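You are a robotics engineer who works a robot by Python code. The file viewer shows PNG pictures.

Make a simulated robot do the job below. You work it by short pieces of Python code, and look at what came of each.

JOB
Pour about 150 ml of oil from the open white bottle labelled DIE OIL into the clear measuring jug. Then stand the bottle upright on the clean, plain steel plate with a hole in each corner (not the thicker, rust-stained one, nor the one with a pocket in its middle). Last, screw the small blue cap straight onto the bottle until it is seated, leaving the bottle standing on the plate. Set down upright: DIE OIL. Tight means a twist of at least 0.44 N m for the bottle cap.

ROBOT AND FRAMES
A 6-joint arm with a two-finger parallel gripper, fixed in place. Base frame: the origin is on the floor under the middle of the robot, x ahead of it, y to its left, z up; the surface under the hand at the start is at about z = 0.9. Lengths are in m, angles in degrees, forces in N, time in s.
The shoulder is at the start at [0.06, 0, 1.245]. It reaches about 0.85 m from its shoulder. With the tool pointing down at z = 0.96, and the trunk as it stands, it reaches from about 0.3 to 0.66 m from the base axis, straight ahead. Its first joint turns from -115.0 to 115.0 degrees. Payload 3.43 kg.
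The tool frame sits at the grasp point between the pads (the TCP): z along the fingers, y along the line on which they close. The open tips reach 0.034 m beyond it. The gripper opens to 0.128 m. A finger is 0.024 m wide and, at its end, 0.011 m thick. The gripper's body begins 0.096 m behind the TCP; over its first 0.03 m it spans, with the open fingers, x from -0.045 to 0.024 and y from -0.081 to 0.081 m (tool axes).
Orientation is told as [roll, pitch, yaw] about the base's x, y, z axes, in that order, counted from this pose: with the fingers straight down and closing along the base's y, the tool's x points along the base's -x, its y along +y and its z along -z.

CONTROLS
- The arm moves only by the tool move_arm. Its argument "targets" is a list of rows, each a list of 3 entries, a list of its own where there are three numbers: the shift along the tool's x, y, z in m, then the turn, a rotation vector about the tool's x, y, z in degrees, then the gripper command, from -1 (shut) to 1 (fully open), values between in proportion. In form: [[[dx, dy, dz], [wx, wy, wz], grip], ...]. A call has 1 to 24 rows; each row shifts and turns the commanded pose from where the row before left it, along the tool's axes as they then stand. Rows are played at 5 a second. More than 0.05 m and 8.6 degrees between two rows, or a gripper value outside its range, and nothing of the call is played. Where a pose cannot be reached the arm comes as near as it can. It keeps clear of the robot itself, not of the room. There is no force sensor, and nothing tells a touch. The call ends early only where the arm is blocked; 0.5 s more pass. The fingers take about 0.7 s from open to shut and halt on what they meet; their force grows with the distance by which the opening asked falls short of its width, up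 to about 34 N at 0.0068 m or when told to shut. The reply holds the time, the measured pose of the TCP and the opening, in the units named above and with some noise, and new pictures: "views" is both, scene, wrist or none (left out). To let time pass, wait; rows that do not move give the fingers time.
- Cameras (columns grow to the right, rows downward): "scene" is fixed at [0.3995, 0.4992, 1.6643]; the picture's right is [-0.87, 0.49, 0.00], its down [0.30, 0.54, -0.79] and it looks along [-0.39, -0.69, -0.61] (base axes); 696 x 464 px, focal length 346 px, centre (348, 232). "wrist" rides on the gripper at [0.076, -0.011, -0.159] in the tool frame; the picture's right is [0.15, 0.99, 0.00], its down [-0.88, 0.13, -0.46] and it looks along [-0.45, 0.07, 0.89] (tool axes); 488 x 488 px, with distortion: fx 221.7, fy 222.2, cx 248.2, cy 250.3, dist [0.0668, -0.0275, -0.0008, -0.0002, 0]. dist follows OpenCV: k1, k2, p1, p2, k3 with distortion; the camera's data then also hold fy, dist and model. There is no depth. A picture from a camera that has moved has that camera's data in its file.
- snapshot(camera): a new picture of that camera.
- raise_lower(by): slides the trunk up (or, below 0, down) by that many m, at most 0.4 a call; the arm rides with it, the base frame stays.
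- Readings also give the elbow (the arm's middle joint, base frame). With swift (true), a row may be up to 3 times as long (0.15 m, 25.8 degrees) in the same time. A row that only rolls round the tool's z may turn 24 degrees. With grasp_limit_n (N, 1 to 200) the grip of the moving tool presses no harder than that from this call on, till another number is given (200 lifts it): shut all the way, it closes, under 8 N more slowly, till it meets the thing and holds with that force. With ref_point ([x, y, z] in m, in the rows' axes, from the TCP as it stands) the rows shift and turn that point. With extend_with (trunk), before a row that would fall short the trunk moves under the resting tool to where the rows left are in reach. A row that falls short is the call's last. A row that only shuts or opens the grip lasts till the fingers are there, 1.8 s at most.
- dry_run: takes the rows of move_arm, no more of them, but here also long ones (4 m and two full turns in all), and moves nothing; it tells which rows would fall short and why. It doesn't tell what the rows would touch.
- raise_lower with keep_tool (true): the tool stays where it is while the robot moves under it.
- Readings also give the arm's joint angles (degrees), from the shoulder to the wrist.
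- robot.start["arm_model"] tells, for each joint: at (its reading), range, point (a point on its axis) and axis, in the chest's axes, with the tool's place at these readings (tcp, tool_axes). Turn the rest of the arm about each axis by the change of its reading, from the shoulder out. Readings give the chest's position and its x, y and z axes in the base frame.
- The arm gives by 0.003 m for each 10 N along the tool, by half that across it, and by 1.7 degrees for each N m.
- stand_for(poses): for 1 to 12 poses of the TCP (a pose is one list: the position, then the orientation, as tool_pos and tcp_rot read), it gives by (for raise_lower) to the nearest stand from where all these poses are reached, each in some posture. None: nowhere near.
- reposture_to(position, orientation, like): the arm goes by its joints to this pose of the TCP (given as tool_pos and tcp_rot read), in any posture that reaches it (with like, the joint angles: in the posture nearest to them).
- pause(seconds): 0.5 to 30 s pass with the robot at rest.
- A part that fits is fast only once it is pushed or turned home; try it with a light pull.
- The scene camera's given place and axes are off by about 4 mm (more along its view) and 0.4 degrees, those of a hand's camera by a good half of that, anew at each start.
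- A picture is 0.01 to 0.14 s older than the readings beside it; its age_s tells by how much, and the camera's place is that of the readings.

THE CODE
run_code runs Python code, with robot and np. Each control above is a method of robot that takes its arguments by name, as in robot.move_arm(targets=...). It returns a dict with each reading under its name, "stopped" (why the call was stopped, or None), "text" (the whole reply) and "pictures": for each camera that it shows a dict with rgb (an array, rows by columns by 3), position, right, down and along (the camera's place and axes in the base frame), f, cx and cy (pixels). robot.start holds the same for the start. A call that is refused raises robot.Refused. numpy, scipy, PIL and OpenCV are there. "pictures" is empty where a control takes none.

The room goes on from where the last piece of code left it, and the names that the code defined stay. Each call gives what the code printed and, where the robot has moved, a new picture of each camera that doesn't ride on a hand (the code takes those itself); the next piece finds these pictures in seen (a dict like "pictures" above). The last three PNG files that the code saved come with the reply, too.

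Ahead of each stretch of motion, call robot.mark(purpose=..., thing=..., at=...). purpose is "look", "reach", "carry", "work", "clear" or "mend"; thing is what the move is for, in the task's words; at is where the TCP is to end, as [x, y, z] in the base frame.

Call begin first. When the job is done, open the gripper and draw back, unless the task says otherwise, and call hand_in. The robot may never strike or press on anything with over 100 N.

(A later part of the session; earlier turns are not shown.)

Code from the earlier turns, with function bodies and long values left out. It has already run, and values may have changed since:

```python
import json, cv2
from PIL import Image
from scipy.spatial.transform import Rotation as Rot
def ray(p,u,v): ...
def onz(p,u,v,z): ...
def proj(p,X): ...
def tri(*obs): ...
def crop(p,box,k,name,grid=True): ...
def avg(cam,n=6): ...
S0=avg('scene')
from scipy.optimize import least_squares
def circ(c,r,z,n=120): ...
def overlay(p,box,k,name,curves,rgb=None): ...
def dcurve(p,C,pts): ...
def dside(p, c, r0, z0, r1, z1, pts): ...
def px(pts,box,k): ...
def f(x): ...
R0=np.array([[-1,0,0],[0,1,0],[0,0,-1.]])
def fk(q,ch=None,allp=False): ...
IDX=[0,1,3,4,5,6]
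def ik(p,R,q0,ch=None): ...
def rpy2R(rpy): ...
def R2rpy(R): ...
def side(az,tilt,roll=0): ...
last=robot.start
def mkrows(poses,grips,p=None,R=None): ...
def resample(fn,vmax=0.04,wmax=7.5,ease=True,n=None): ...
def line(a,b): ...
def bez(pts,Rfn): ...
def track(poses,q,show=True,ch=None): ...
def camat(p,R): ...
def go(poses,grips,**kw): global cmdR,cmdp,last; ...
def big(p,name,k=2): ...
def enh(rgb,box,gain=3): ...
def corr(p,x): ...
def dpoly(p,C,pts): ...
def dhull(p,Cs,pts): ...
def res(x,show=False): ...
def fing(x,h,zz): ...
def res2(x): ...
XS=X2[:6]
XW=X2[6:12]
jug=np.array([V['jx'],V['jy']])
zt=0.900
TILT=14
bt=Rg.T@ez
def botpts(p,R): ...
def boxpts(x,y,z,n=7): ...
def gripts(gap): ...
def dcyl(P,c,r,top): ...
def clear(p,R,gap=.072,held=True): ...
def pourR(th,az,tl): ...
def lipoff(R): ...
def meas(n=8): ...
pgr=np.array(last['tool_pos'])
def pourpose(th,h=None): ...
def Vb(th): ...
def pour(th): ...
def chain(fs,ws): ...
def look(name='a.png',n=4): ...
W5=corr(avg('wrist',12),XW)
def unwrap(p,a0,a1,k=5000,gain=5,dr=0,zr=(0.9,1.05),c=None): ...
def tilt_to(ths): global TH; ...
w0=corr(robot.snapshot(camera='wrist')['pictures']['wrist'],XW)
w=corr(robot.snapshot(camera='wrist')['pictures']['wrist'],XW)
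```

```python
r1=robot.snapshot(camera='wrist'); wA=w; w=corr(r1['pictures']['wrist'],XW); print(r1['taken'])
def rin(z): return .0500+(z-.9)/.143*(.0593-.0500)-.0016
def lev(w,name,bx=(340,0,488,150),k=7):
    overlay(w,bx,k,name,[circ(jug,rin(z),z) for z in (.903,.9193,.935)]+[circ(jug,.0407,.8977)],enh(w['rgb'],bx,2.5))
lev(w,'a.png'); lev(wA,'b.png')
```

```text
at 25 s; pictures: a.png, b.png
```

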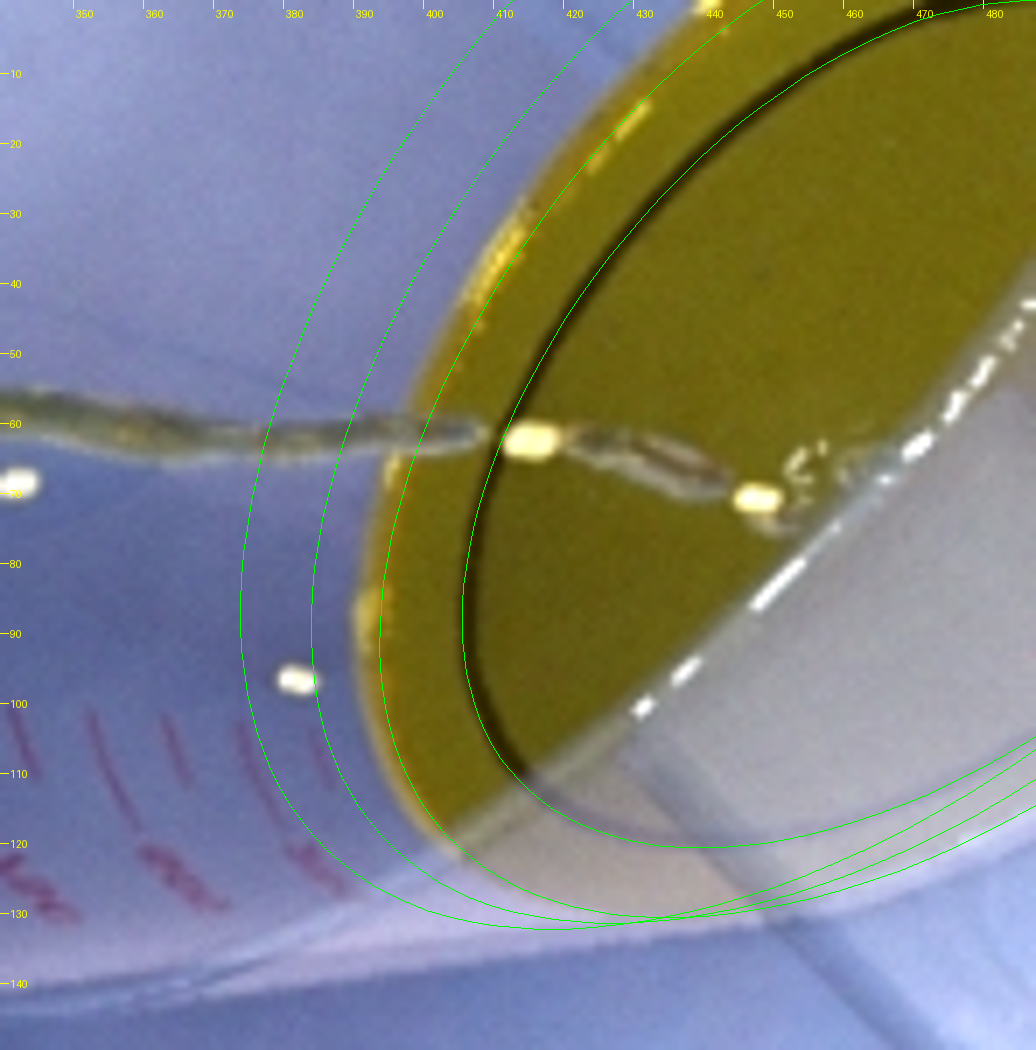

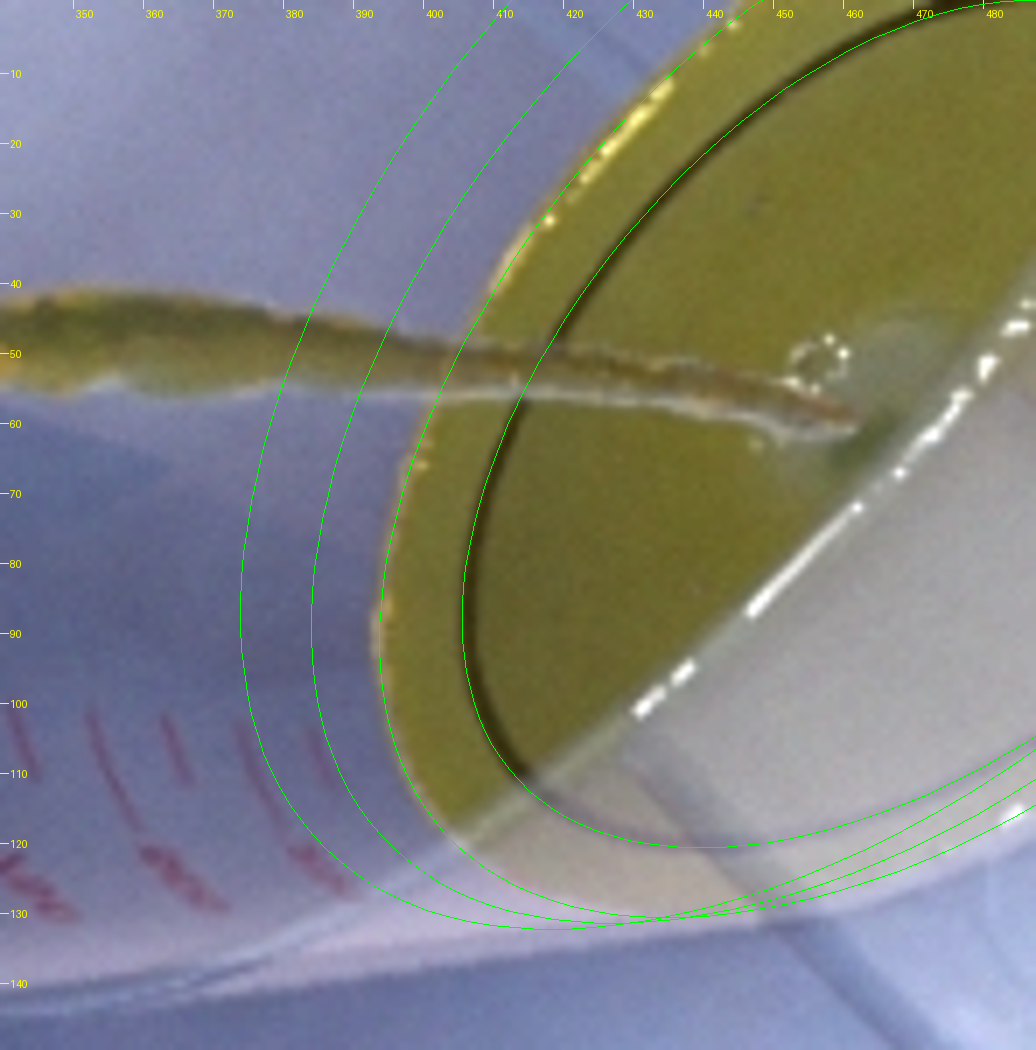

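```python
wB=w
r1=robot.snapshot(camera='wrist'); wC=corr(r1['pictures']['wrist'],XW); print(r1['text'])
def wallmap(p,A,Z,dr=0):
    AA,ZZ=np.meshgrid(np.radians(A),Z); RR=rin(ZZ)+dr
    uv=proj(p,np.stack([jug[0]+RR*np.cos(AA),jug[1]+RR*np.sin(AA),ZZ],-1).reshape(-1,3)).reshape(*AA.shape,2).astype(np.float32)
    return cv2.remap(p['rgb'].astype(np.float32),uv[...,0],uv[...,1],cv2.INTER_LINEAR),(uv>=0).all(-1)&(uv<=487).all(-1)
def level(p,A=np.arange(-100,-9,5.),full=False):
    Z=np.arange(.892,.945,.0001); im,ok=wallmap(p,A,Z); y=((im[...,0]+im[...,1])/2-im[...,2])/(im.mean(-1)+1); out=[]
    for j in range(len(A)):
        c=y[:,j]; lo=np.median(c[-100:]); hi=np.median(c[:40])
        if not ok[:,j].all() or hi-lo<.08: out.append(np.nan); continue
        out.append((Z[np.argmax(c<(hi+lo)/2)]-.9)*1000)
    return np.array(out) if full else np.nanmedian(out)
def marks(p):
    Z=np.arange(.908,.985,.0001); im,ok=wallmap(p,np.arange(-31,-22,1.),Z,.0016); c=(im[...,0]-im[...,1]).mean(1)
    from scipy.signal import find_peaks
    from scipy.ndimage import gaussian_filter1d as gf
    c=gf(c,7); i,_=find_peaks(c,prominence=1.5,distance=80); return ((Z[i]-.9)*1000).round(1)
for p in (w0,wA,wB,wC): print(level(p,full=True).round(1),marks(p))
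lev(wC,'a.png'); lev(w0,'b.png',(340,10,488,160))
```

```text
taken
[ nan  nan  nan  nan  nan  nan -3.9 -1.2  0.6  0.9 -2.9  0.9  0.5  2.7
  3.5  4.2  5.5  3.2  4.7] [20.9 37.1 52.3 67.2 81.4]
[ 4.9  5.   4.2  3.6 37.5  nan  4.1  3.9  3.9  3.6  4.2  3.9  3.4  2.9
  2.5  2.7  2.5  4.1  1.8] [18.9 35.3 50.9 65.7 80.1]
[ 8.5  9.   8.5  8.1  8.3 11.   7.6  7.6  8.3  8.1  9.   8.4  7.8  7.6
  7.1  7.2  7.1  9.1  8.9] [18.7 35.3 50.8 65.8 80. ]
[ 9.9 10.9 10.3  9.9  9.6  9.6 10.  23.4  9.4  9.8 10.3  9.8  9.3  8.9
  8.4  8.2  8.3 10.3 10.1] [18.9 35.2 50.7 65.7 79.9]
at 28 s; pictures: a.png, b.png
```

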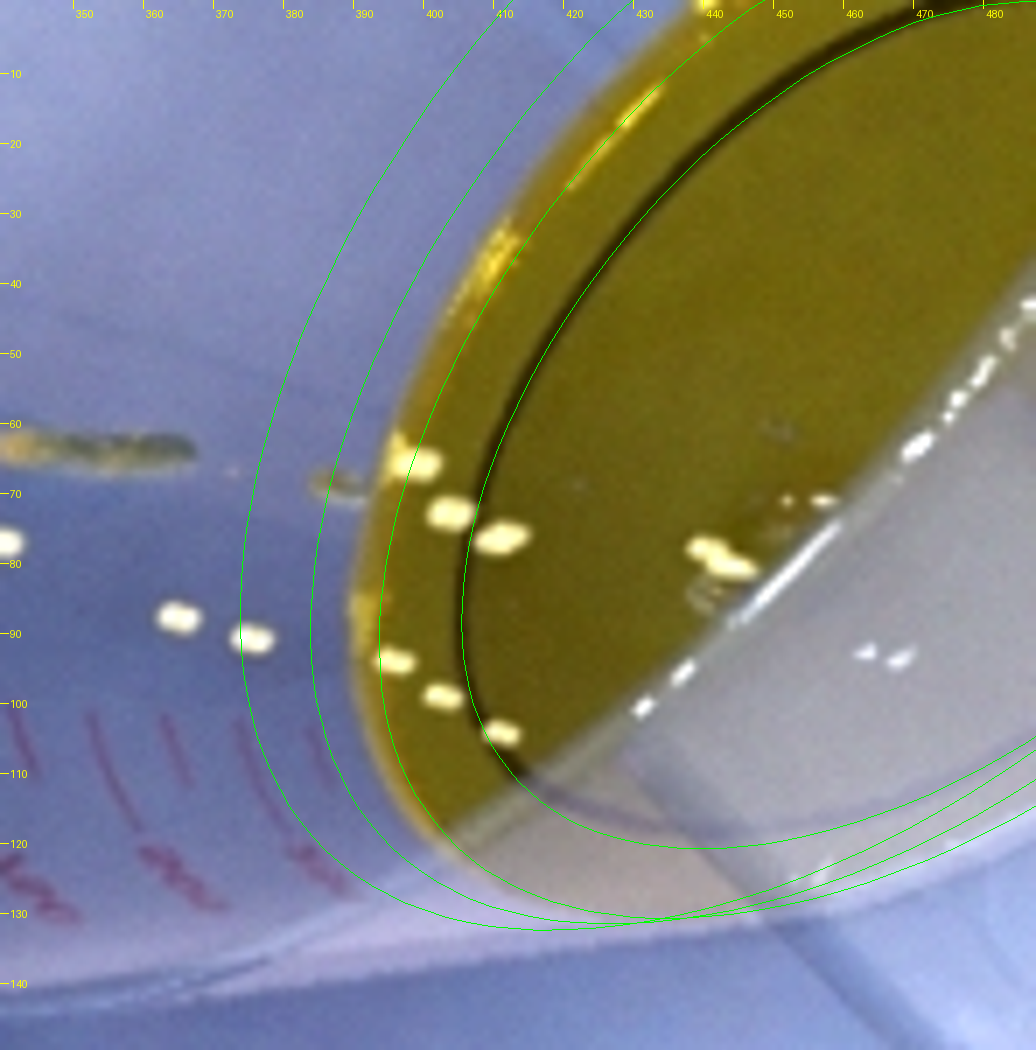

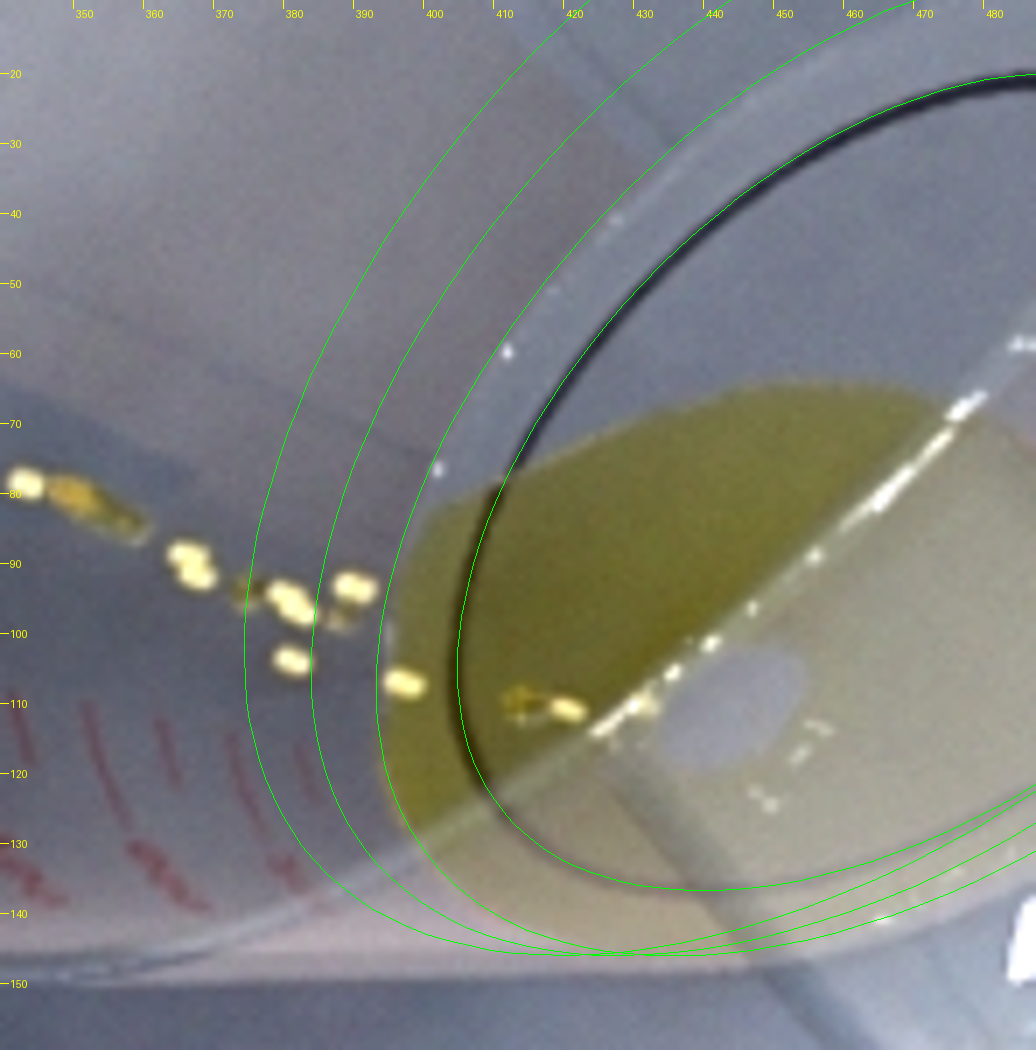

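```python
import time
def vol(l): return float(np.interp(l,[1.8,18.9,35.3],[0,125,250]))
def rd(A=np.arange(-75,-19,5.)):
    r=robot.snapshot(camera='wrist'); p=corr(r['pictures']['wrist'],XW); L=level(p,A,True); m=marks(p)
    return p,L,m
p,L,m=rd(); print(L.round(1),m)
tilt_to([87.4,87.9,88.4,88.9,89.3,89.7,90.1,90.5])
p,L,m=rd(); print(L.round(1),m,vol(np.nanmedian(L))); big(p,'b.png')
lev(p,'a.png')
```

```text
[10.7 11.1 10.5 10.3 10.3 10.9 10.7 10.2 10.1  9.6  9.3  9.3] [18.6 34.9 50.7 65.6 80. ]
t 31.8 pos [ 0.3948 -0.5588  1.0884] err mm [ 1.5 -1.4  0.1] rot err(tool) [-0.2   0.24 -0.01] gap 0.0687 q [56.6, 42.0, 0.0, 98.0, -156.3, 15.8, 82.1] chest [0.0001, 0.0008, 1.2457]
[20.8 10.8 14.2 14.4 14.8 15.1 15.8 15.4 15.7 15.8 16.2 16.6] [22.8 38.7 53.6 68.4 82.3] 100.51169590641375
at 32 s; pictures: scene, b.png, a.png
```

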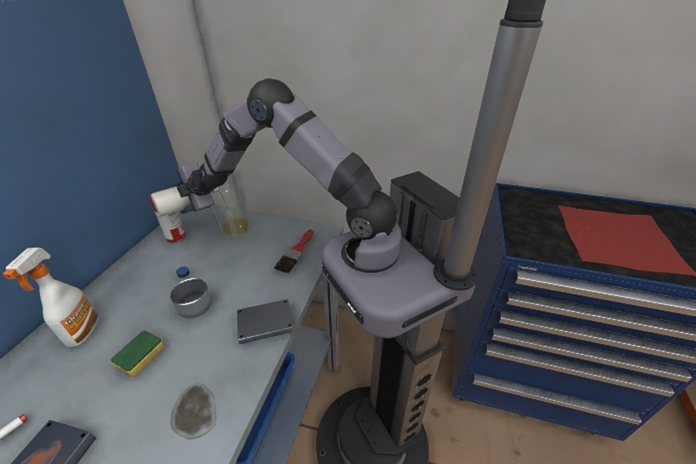

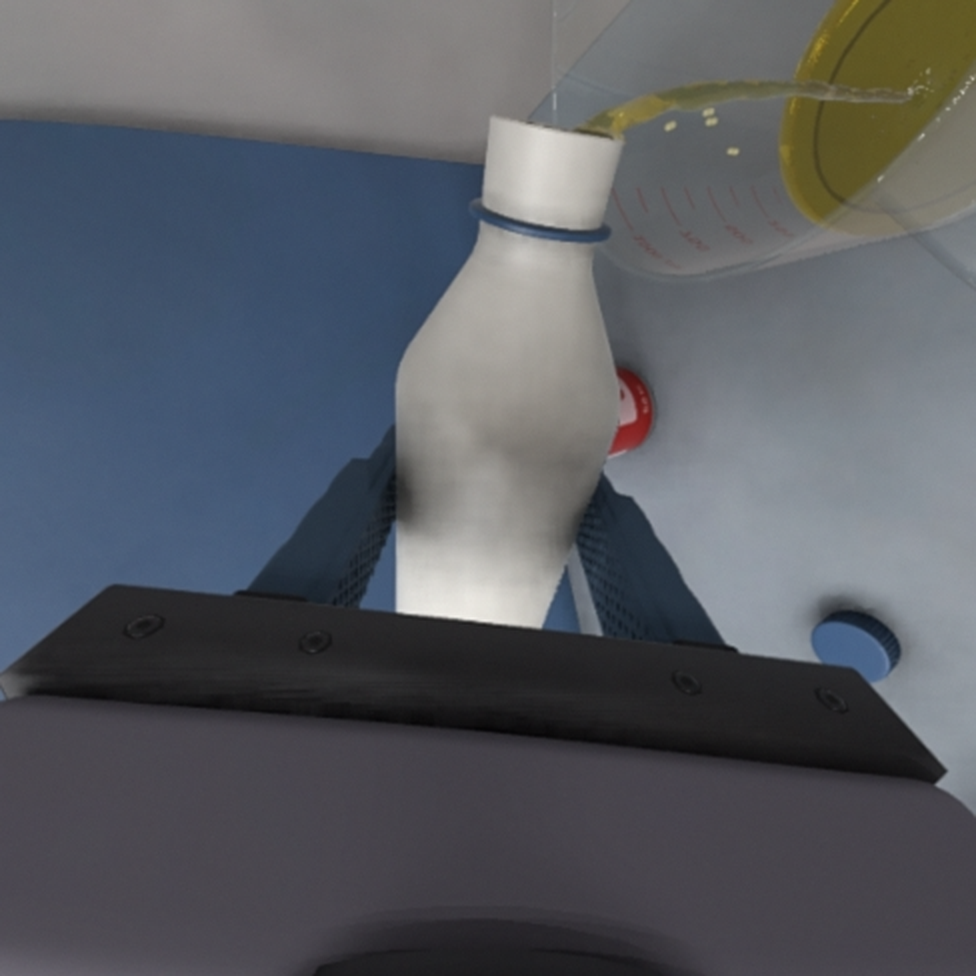

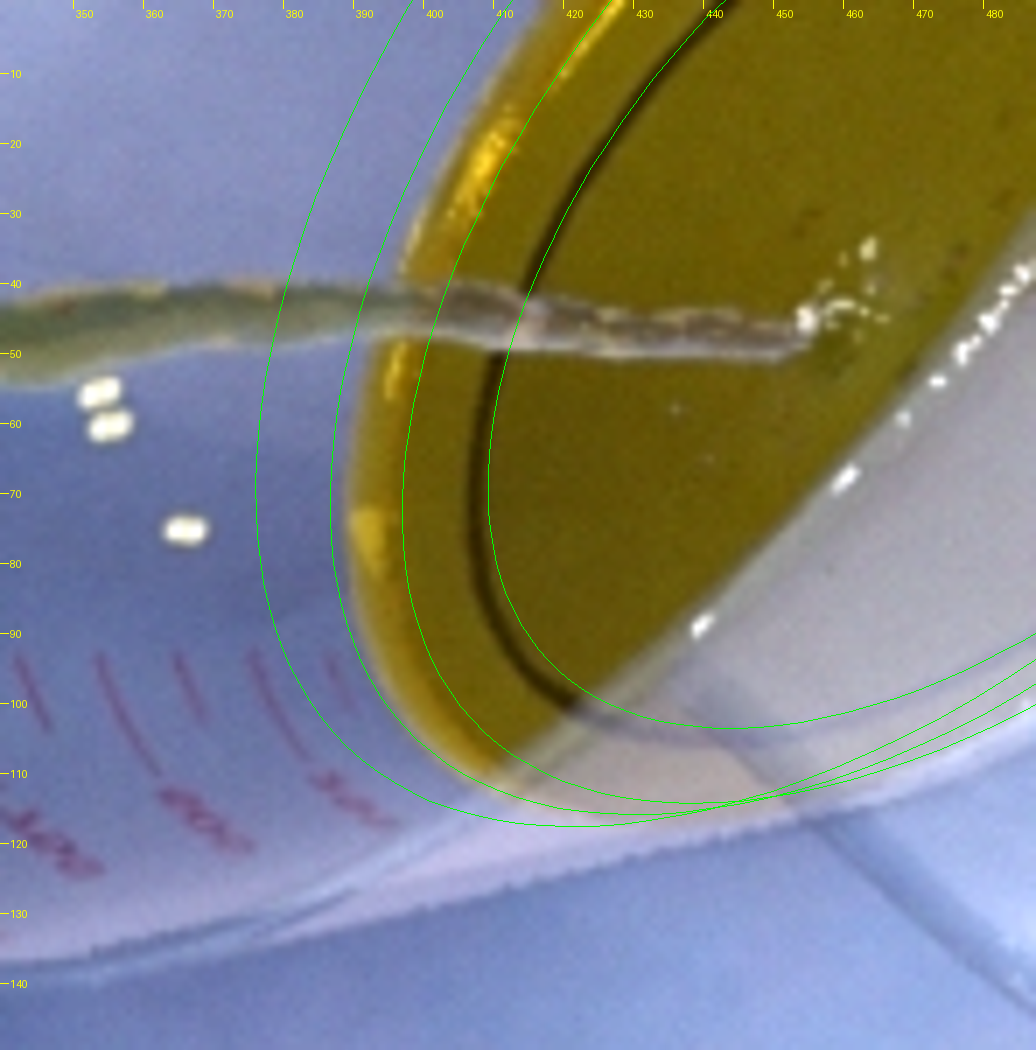

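```python
def rd2():
    r=robot.snapshot(camera='wrist'); p=corr(r['pictures']['wrist'],XW); L=level(p,np.arange(-34,-19,2.),True); m=marks(p)
    m2=m[np.argmin(abs(m-36))]; l=np.nanmedian(L)-(m2-35.2)
    print('level',round(l,1),'ml',round(vol(l)),L.round(1),m); return p,l
p,l=rd2(); lev(p,'a.png')
```

```text
level 15.7 ml 102 [18.6 18.8 18.7 18.8 18.9 18.8 19.  19.2] [38.3 53.4 68.1 82. ]
at 34 s; pictures: a.png
```

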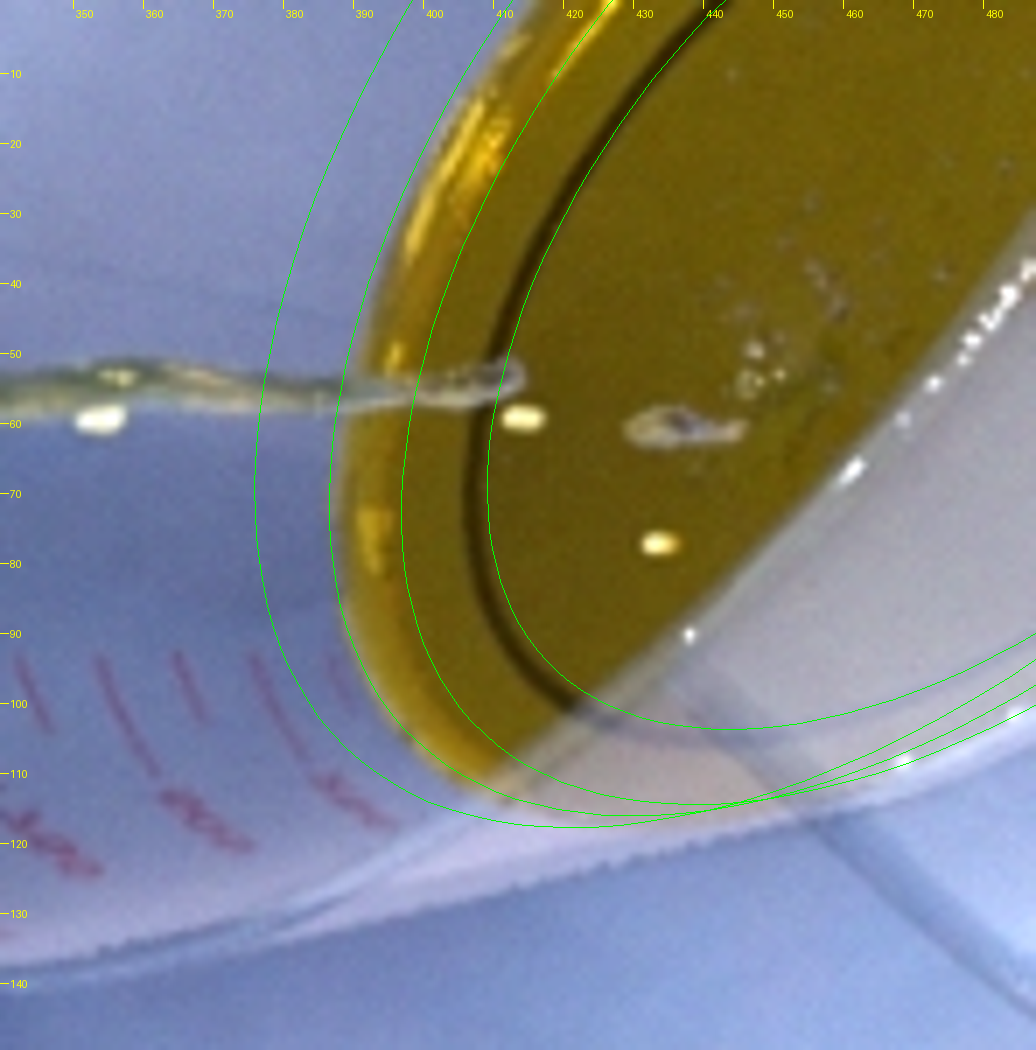

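```python
p,l=rd2()
def prof_(p):
    Z=np.arange(.905,.945,.001); im,ok=wallmap(p,np.arange(-60,-40,2.),Z); y=(((im[...,0]+im[...,1])/2-im[...,2])).mean(1); return dict(zip(((Z-.9)*1000).round().astype(int).tolist(),y.round().astype(int).tolist()))
print(prof_(p))
tilt_to([90.9,91.3,91.7,92.1])
p,l=rd2(); lev(p,'a.png'); print(prof_(p))
```

```text
level 17.7 ml 117 [20.3 20.5 20.5 20.6 21.1 21.2 21.5 21.7] [38.3 53.5 68.2 82.2]
{5: 55, 6: 56, 7: 58, 8: 60, 9: 62, 10: 64, 11: 65, 12: 65, 13: 63, 14: 61, 15: 57, 16: 53, 17: 47, 18: 40, 19: 31, 20: 21, 21: 13, 22: 7, 23: 4, 24: 3, 25: 3, 26: 3, 27: 4, 28: 4, 29: 4, 30: 4, 31: 3, 32: 3, 33: 3, 34: 2, 35: 2, 36: 2, 37: 3, 38: 4, 39: 5, 40: 7, 41: 9, 42: 11, 43: 12, 44: 13}
t 37.4 pos [ 0.3939 -0.5586  1.09  ] err mm [ 0.8  0.8 -1. ] rot err(tool) [ 0.1  -0.33 -0.25] gap 0.0687 q [57.1, 41.8, 0.0, 98.2, -160.4, 15.8, 87.5] chest [-0.0, 0.0007, 1.2457]
level 18.2 ml 120 [21.3 21.5 21.8 21.9 22.  22.2 22.5 22.7] [38.9 54.2 68.6 82.8]
{5: 51, 6: 52, 7: 54, 8: 55, 9: 56, 10: 57, 11: 56, 12: 54, 13: 52, 14: 50, 15: 47, 16: 45, 17: 42, 18: 37, 19: 30, 20: 22, 21: 15, 22: 9, 23: 5, 24: 3, 25: 3, 26: 2, 27: 2, 28: 2, 29: 3, 30: 3, 31: 3, 32: 3, 33: 4, 34: 4, 35: 5, 36: 5, 37: 5, 38: 5, 39: 6, 40: 5, 41: 5, 42: 5, 43: 5, 44: 5}
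at 38 s; pictures: scene, a.png
```

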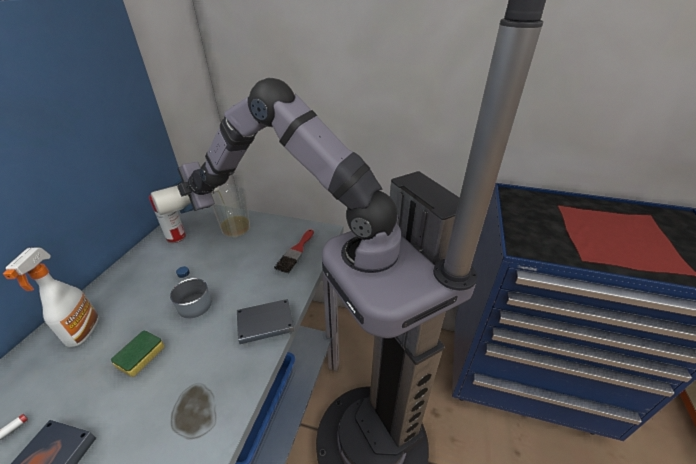

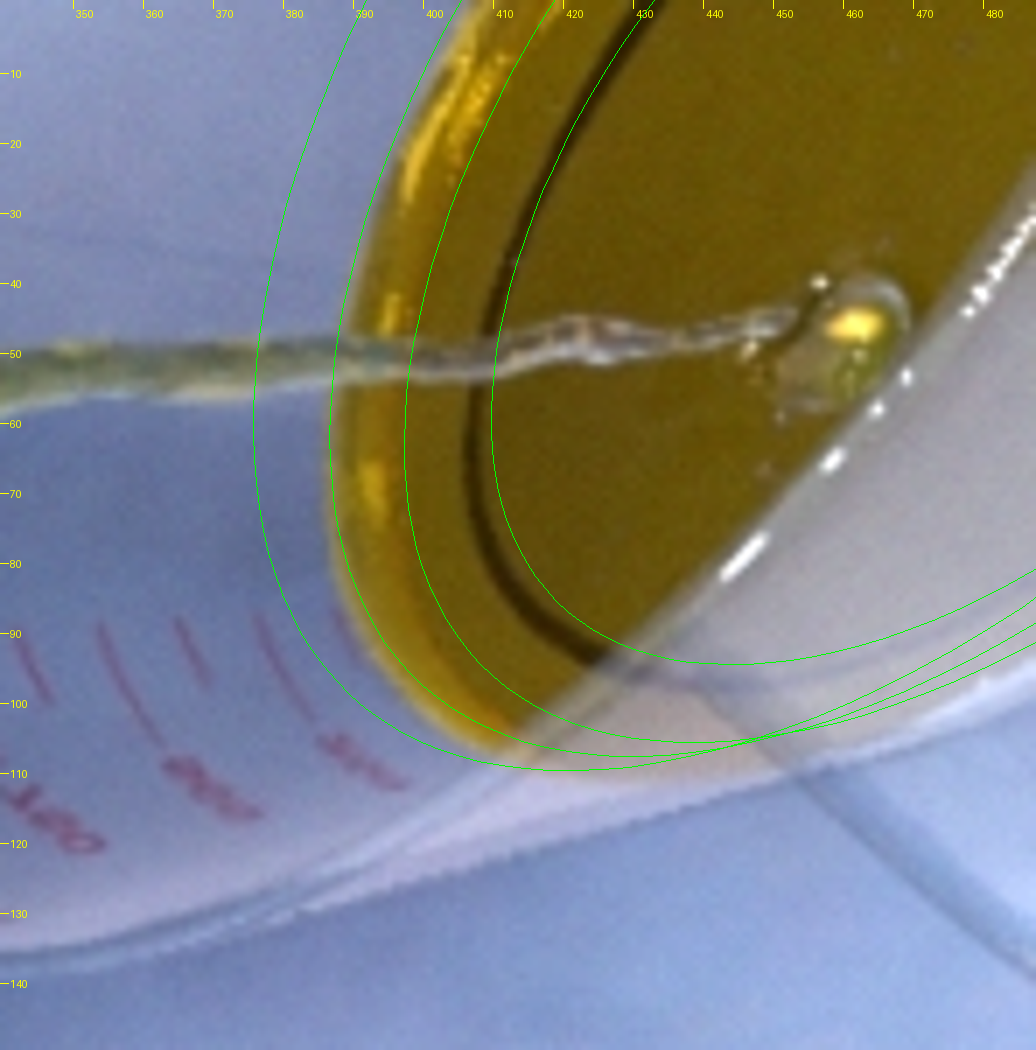

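```python
pE=corr(robot.snapshot(camera='wrist')['pictures']['wrist'],XW)
tilt_to([89.5,86,82,78,74,70,66,63,61,60])
W6=corr(avg('wrist',10),XW); S6=corr(avg('scene',16),XS); big(W6,'a.png')
lev(W6,'b.png',(330,90,488,250),6); lev(pE,'c.png')
```

```text
t 42.2 pos [ 0.3784 -0.528   1.0544] err mm [-0.3 -1.  -0.9] rot err(tool) [ 0.04 -0.11 -0.14] gap 0.0687 q [53.0, 43.2, 0.0, 105.0, -145.1, 26.0, 41.3] chest [-0.0002, 0.0008, 1.2457]
at 42 s; pictures: scene, a.png, b.png, c.png
```

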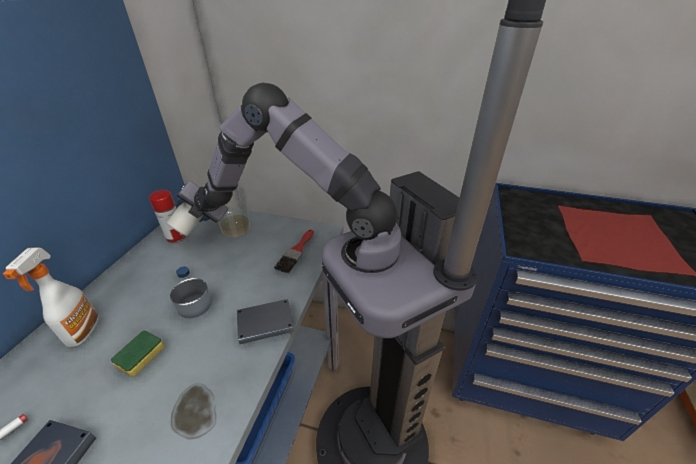

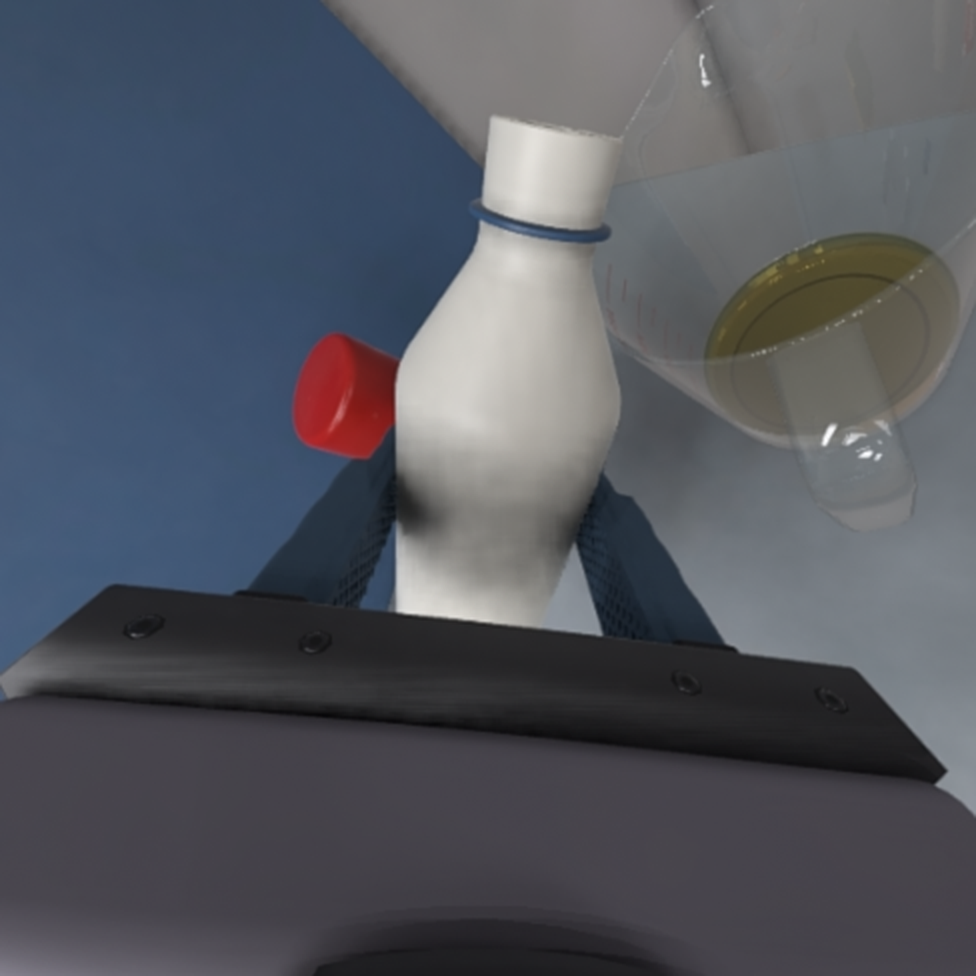

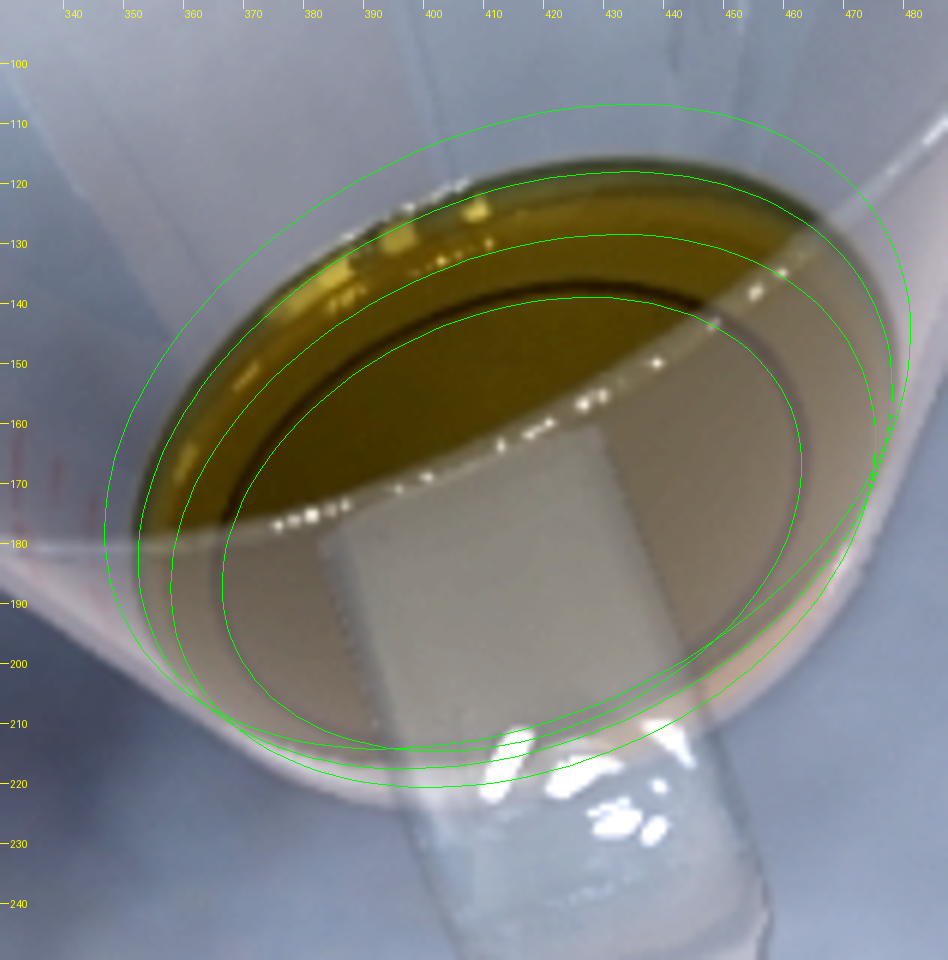

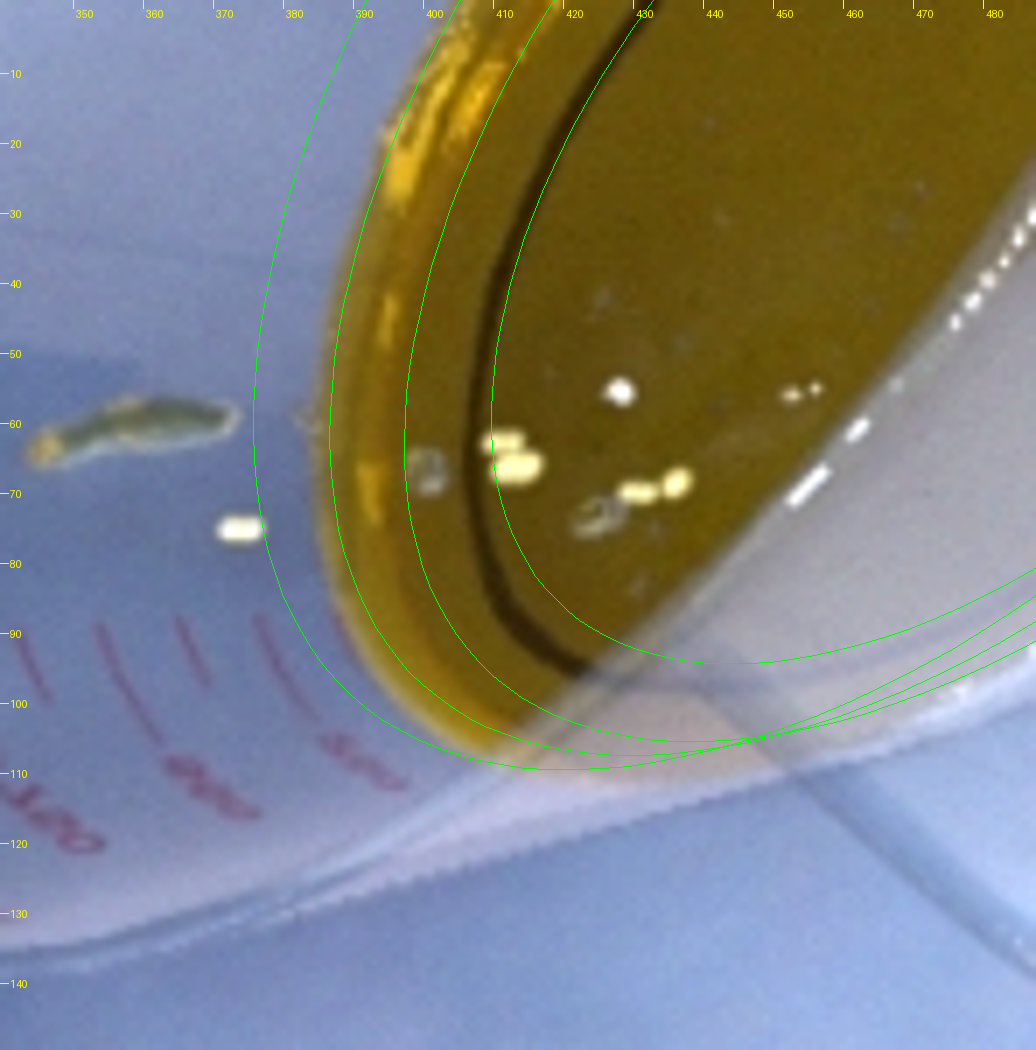

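```python
from scipy.ndimage import gaussian_filter1d as gf, map_coordinates as mc
def samp(p,Pn):
    uv=proj(p,Pn); return np.stack([mc(p['rgb'][...,k].astype(float),[uv[:,1],uv[:,0]],order=3,mode='nearest') for k in range(3)],1),uv
def ringpts(p,As):
    out=[]
    for a in np.radians(As):
        rr=np.arange(.035,.047,.0001); c,uv=samp(p,np.stack([jug[0]+rr*np.cos(a),jug[1]+rr*np.sin(a),np.full(len(rr),.8977)],1))
        y=c.sum(1); y=gf(y,5)-gf(y,25); i=y[15:-15].argmin()+15; out.append(uv[i])
    return np.array(out)
def shifted(p,d):
    c=dict(p); c['position']=p['position']+d; return c
def register(p,As):
    rp=ringpts(p,As); r=least_squares(lambda d:np.r_[dpoly(shifted(p,d),circ(jug,.0407,.8977),rp),d/.004],[0,0,0],x_scale=.001,loss='soft_l1',f_scale=.3)
    print('reg',r.x,np.abs(r.fun[:-3]).mean().round(2)); return shifted(p,r.x)
W6=corr(avg('wrist',12),XW)
As=np.r_[np.arange(-200,40,10)]
W6r=register(W6,As); W5r=register(W5,As)
print('marks',marks(W6r),marks(W5r))
Z=np.arange(.895,.935,.001)
for nm,p in (('oil',W6r),('empty',W5r)):
  for A in (np.arange(-60,-40,2.),np.arange(-130,-115,2.),np.arange(-150,-135,2.)):
    im,ok=wallmap(p,A,Z); print(nm,A[0],'lum',im.mean((1,2)).round().astype(int).tolist()); 
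    if nm=='oil': print('   yel',(((im[...,0]+im[...,1])/2-im[...,2])).mean(1).round().astype(int).tolist())
ims=[unwrap(W6r,-200,0,gain=3,dr=-.0016,zr=(.89,.96),k=6000),unwrap(W5r,-200,0,gain=6,dr=-.0016,zr=(.89,.96),k=6000)]
o=Image.new('RGB',(ims[0].width,ims[0].height*2)); o.paste(ims[0],(0,0)); o.paste(ims[1],(0,ims[0].height)); o.save('a.png')
bx=(215,205,260,245); overlay(S6,bx,20,'b.png',[circ(jug,rin(z),z) for z in (.902,.9222)],enh(S6['rgb'],bx,4))
```

```text
reg [-0.     -0.0001 -0.004 ] 0.23
reg [ 0.0004 -0.0003  0.0023] 0.09
marks [33.3 48.3 62.9 76.9] [53.6 68.3]
oil -60.0 lum [64, 64, 64, 64, 64, 65, 65, 66, 67, 70, 73, 74, 75, 75, 73, 72, 70, 69, 69, 69, 69, 68, 68, 71, 75, 80, 84, 85, 86, 86, 86, 87, 87, 87, 87, 87, 88, 88, 88, 88, 88]
   yel [29, 29, 30, 30, 30, 31, 31, 32, 33, 33, 34, 34, 33, 32, 30, 28, 26, 24, 22, 19, 17, 15, 13, 11, 9, 6, 4, 2, 0, -1, -2, -2, -3, -3, -3, -3, -3, -3, -3, -3, -3]
oil -130.0 lum [68, 68, 68, 68, 69, 70, 71, 73, 74, 73, 74, 74, 75, 74, 74, 77, 81, 83, 82, 79, 76, 74, 73, 77, 90, 99, 103, 104, 104, 104, 104, 104, 104, 104, 104, 104, 105, 105, 105, 105, 105]
   yel [33, 34, 34, 34, 35, 36, 36, 37, 37, 37, 37, 36, 35, 34, 33, 33, 32, 31, 29, 25, 21, 17, 14, 10, 6, 3, -1, -4, -5, -6, -6, -6, -6, -6, -6, -6, -6, -6, -6, -6, -6]
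oil -150.0 lum [68, 69, 69, 69, 69, 69, 69, 70, 70, 71, 72, 73, 73, 73, 72, 69, 69, 70, 72, 73, 73, 72, 71, 73, 84, 95, 102, 104, 104, 104, 104, 105, 105, 105, 105, 105, 105, 106, 106, 106, 106]
   yel [33, 33, 34, 34, 34, 34, 34, 34, 35, 35, 35, 34, 33, 32, 30, 28, 26, 24, 22, 20, 18, 16, 13, 10, 7, 3, -1, -4, -5, -6, -6, -6, -6, -6, -6, -6, -6, -6, -6, -6, -6]
empty -60.0 lum [105, 105, 105, 106, 106, 106, 105, 103, 101, 99, 97, 95, 95, 95, 94, 94, 94, 93, 93, 93, 93, 93, 92, 92, 91, 91, 90, 90, 90, 89, 89, 90, 90, 90, 90, 91, 91, 91, 91, 91, 91]
empty -130.0 lum [110, 111, 111, 111, 112, 113, 113, 111, 109, 107, 106, 106, 106, 106, 106, 106, 106, 106, 106, 106, 106, 106, 106, 107, 107, 107, 107, 107, 108, 108, 108, 108, 108, 108, 108, 108, 108, 108, 108, 108, 108]
empty -150.0 lum [114, 114, 114, 114, 114, 114, 113, 111, 108, 107, 106, 105, 105, 105, 105, 105, 105, 105, 105, 105, 105, 105, 106, 106, 106, 106, 106, 106, 107, 107, 107, 107, 107, 107, 107, 107, 107, 107, 107, 107, 107]
at 42 s; pictures: a.png, b.png
```

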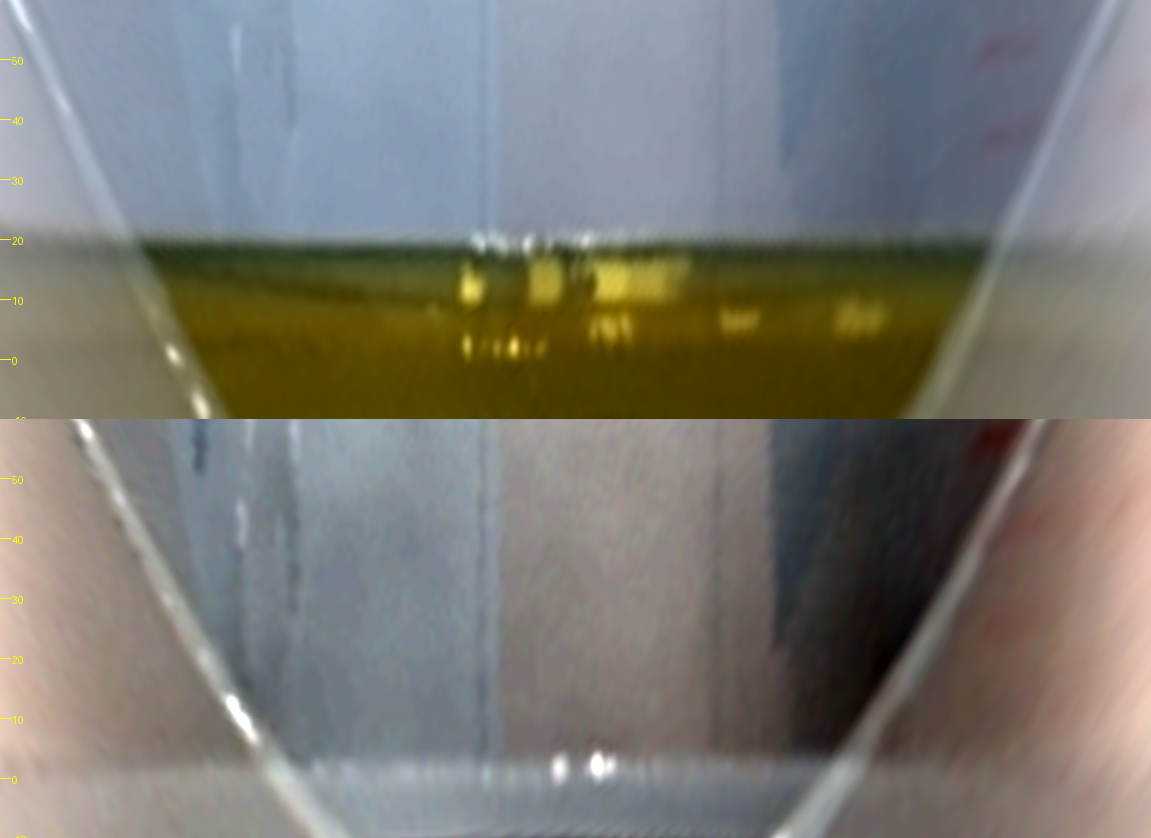

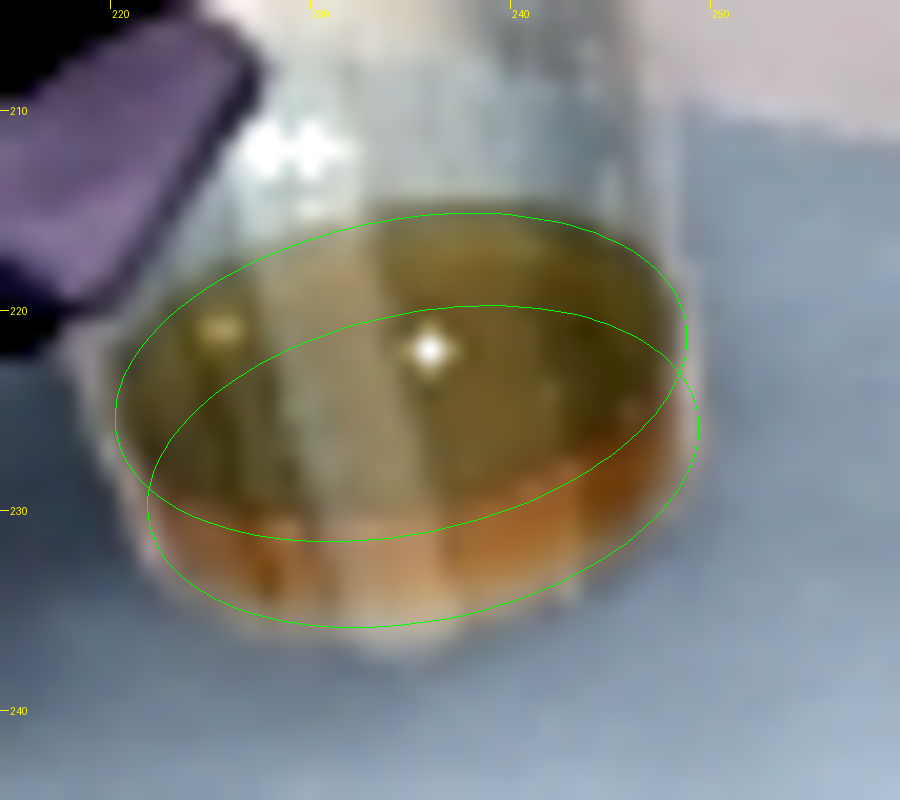

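```python
sc=corr(S0,XS)
# plate thickness from its near side face
for (ut,vt),(ub,vb) in [((238.2,339.0),(238.8,343.3)),((292.3,326.6),(292.4,331.0))]:
    B_=onz(sc,ub,vb,.9); zs=np.arange(.9,.93,.0002); e=[np.linalg.norm(proj(sc,[B_[0],B_[1],z])[0]-[ut,vt]) for z in zs]; print(B_,zs[np.argmin(e)])
print('chest',[onz(sc,u,v,1.10).round(3) for u,v in [(323,250),(326,268),(370,318),(392,322)]])
plate=np.array([.3025,-.127]); ZP=.916
Rp=side(-95,TILT); pp=np.r_[plate,ZP+(pgr[2]-zt)]
pa,Ra=pour(30); sl=line((pa,Ra),(pp,Rp)); pabove=pp+[0,0,.022]
def Rc(s):
    # upright early, swing steadily
    Ru=side(-76-19*s,TILT); k=np.clip(1-s/.42,0,1)**1.5
    return Ru@Rot.from_rotvec(Rot.from_matrix(side(-76,TILT).T@Ra).as_rotvec()*k).as_matrix()
carry=bez([pa,pa+[.005,.09,.01],[.35,-.27,1.06],[.305,-.13,1.055],pabove],Rc)
P=resample(chain([lambda s:pour(60-30*s),carry],[1,3]),vmax=.032,wmax=6)
qs=track(P,np.array(last['joint angles']),False)
for (p,R),q in zip(P,qs): print(p.round(3),np.degrees(np.arccos(min(1,(R@bt)[2]))).round(1),q[IDX].round(0),fk(q,allp=True)[2][5].round(2),{k:round(v,3) for k,v in clear(p,R).items()})
print(robot.dry_run(targets=mkrows(P,-1))['text'])
def down(yaw): return Rot.from_euler('z',yaw,degrees=True).as_matrix()@R0
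for z in (1.12,1.17): print(ik(np.r_[plate,z],down(-27),[27,0,0,110,0,70,0])[0].round(0))
print(ik(np.r_[.464,-.43,.936],down(-47),[47,60,0,60,0,70,0])[0].round(0))
```

```text
[ 0.381  -0.0939  0.9   ] 0.9171999999999981
[ 0.2482 -0.0623  0.9   ] 0.918199999999998
chest [array([ 0.13 , -0.103,  1.1  ]), array([ 0.152, -0.042,  1.1  ]), array([0.139, 0.131, 1.1  ]), array([0.106, 0.16 , 1.1  ])]
[ 0.377 -0.526  1.055] 58.5 [  53.   43.  106. -146.   27.   41.] [ 0.31 -0.33  1.2 ] {'can': 0.045, 'jug': 0.013, 'hdl': 0.026, 'cup': 0.143}
[ 0.374 -0.524  1.053] 55.0 [  53.   43.  107. -148.   30.   39.] [ 0.31 -0.32  1.19] {'can': 0.049, 'jug': 0.012, 'hdl': 0.021, 'cup': 0.146}
[ 0.373 -0.52   1.048] 49.9 [  52.   44.  109. -149.   34.   36.] [ 0.31 -0.32  1.18] {'can': 0.053, 'jug': 0.013, 'hdl': 0.017, 'cup': 0.141}
[ 0.372 -0.517  1.044] 44.7 [  52.   46.  110. -151.   38.   32.] [ 0.3  -0.31  1.17] {'can': 0.057, 'jug': 0.015, 'hdl': 0.014, 'cup': 0.138}
[ 0.372 -0.514  1.04 ] 39.4 [  51.   47.  111. -151.   43.   28.] [ 0.31 -0.3   1.16] {'can': 0.062, 'jug': 0.018, 'hdl': 0.013, 'cup': 0.135}
[ 0.374 -0.511  1.037] 34.0 [  50.   49.  111. -151.   46.   23.] [ 0.31 -0.29  1.14] {'can': 0.066, 'jug': 0.02, 'hdl': 0.013, 'cup': 0.133}
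[ 0.378 -0.502  1.035] 28.4 [  48.   50.  112. -149.   51.   18.] [ 0.31 -0.28  1.13] {'can': 0.075, 'jug': 0.025, 'hdl': 0.017, 'cup': 0.12}
[ 0.378 -0.48   1.037] 22.5 [  44.   50.  115. -144.   56.   13.] [ 0.32 -0.25  1.13] {'can': 0.098, 'jug': 0.035, 'hdl': 0.023, 'cup': 0.105}
[ 0.376 -0.453  1.04 ] 16.7 [  40.   49.  118. -139.   61.    8.] [ 0.33 -0.22  1.12] {'can': 0.125, 'jug': 0.051, 'hdl': 0.027, 'cup': 0.089}
[ 0.373 -0.422  1.043] 11.1 [  35.   49.  122. -133.   66.    4.] [ 0.33 -0.19  1.12] {'can': 0.157, 'jug': 0.073, 'hdl': 0.032, 'cup': 0.068}
[ 0.369 -0.391  1.045] 6.5 [  29.   49.  125. -127.   70.    2.] [ 0.33 -0.15  1.12] {'can': 0.188, 'jug': 0.099, 'hdl': 0.049, 'cup': 0.05}
[ 0.363 -0.36   1.048] 2.9 [  24.   49.  128. -121.   74.    0.] [ 0.33 -0.12  1.11] {'can': 0.219, 'jug': 0.126, 'hdl': 0.073, 'cup': 0.037}
[ 0.357 -0.33   1.049] 0.5 [  18.   49.  131. -115.   76.    0.] [ 0.33 -0.09  1.11] {'can': 0.25, 'jug': 0.155, 'hdl': 0.101, 'cup': 0.03}
[ 0.351 -0.299  1.05 ] 0.0 [  12.   49.  133. -108.   76.    1.] [ 0.33 -0.06  1.11] {'can': 0.28, 'jug': 0.184, 'hdl': 0.13, 'cup': 0.03}
[ 0.343 -0.269  1.051] 0.0 [   6.   49.  134. -100.   76.    3.] [ 0.33 -0.03  1.11] {'can': 0.31, 'jug': 0.214, 'hdl': 0.16, 'cup': 0.036}
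[ 0.336 -0.238  1.05 ] 0.0 [ -1.  49. 135. -93.  76.   3.] [0.32 0.01 1.11] {'can': 0.341, 'jug': 0.245, 'hdl': 0.19, 'cup': 0.05}
[ 0.327 -0.208  1.048] 0.0 [ -8.  49. 134. -85.  76.   4.] [0.32 0.04 1.11] {'can': 0.371, 'jug': 0.275, 'hdl': 0.221, 'cup': 0.07}
[ 0.319 -0.178  1.044] 0.0 [-14.  50. 133. -77.  75.   3.] [0.32 0.07 1.11] {'can': 0.4, 'jug': 0.306, 'hdl': 0.252, 'cup': 0.093}
[ 0.31  -0.149  1.037] 0.0 [-20.  52. 131. -69.  75.   3.] [0.32 0.09 1.1 ] {'can': 0.429, 'jug': 0.337, 'hdl': 0.282, 'cup': 0.111}
[ 0.304 -0.131  1.026] 0.0 [-23.  54. 128. -63.  75.   2.] [0.32 0.11 1.09] {'can': 0.447, 'jug': 0.355, 'hdl': 0.3, 'cup': 0.121}
[ 0.302 -0.127  1.017] 0.0 [-24.  56. 126. -62.  75.   2.] [0.32 0.12 1.08] {'can': 0.45, 'jug': 0.359, 'hdl': 0.304, 'cup': 0.121}
every row is in reach
[ 28.  -2.   0. 134.   0.  49.  -1.]
[ 28.  -8.   0. 128.   0.  59.  -1.]
[47. 78.  0. 35.  0. 67.  0.]
at 42 s; pictures: scene
```

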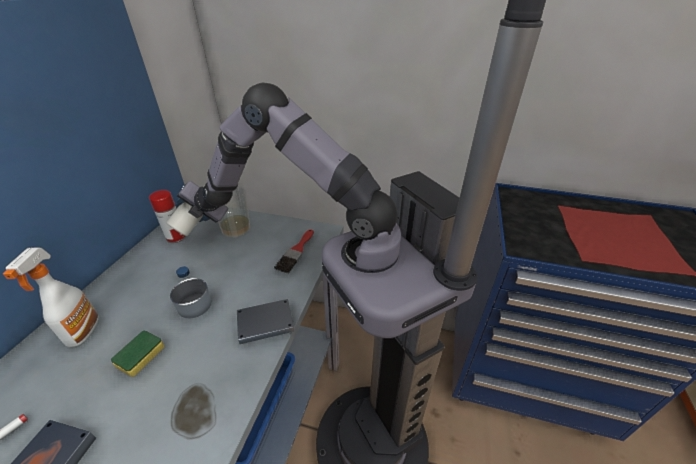

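```python
robot.mark(purpose='carry',thing='DIE OIL bottle to the plain steel plate',at=pp.tolist())
go(P,-1)
W7=corr(avg('wrist',6),XW); S7=corr(avg('scene',8),XS); big(W7,'a.png')
crop(S7,(130,190,330,390),5,'b.png')
```

```text
t 46.9 pos [ 0.2995 -0.1282  1.0174] err mm [-3.  -1.2  0.2] rot err(tool) [0.14 0.   0.34] gap 0.0687 q [-23.6, 56.0, 0.0, 126.9, -62.0, 74.6, 2.9] chest [-0.0002, 0.0008, 1.2457]
at 48 s; pictures: scene, a.png, b.png
```

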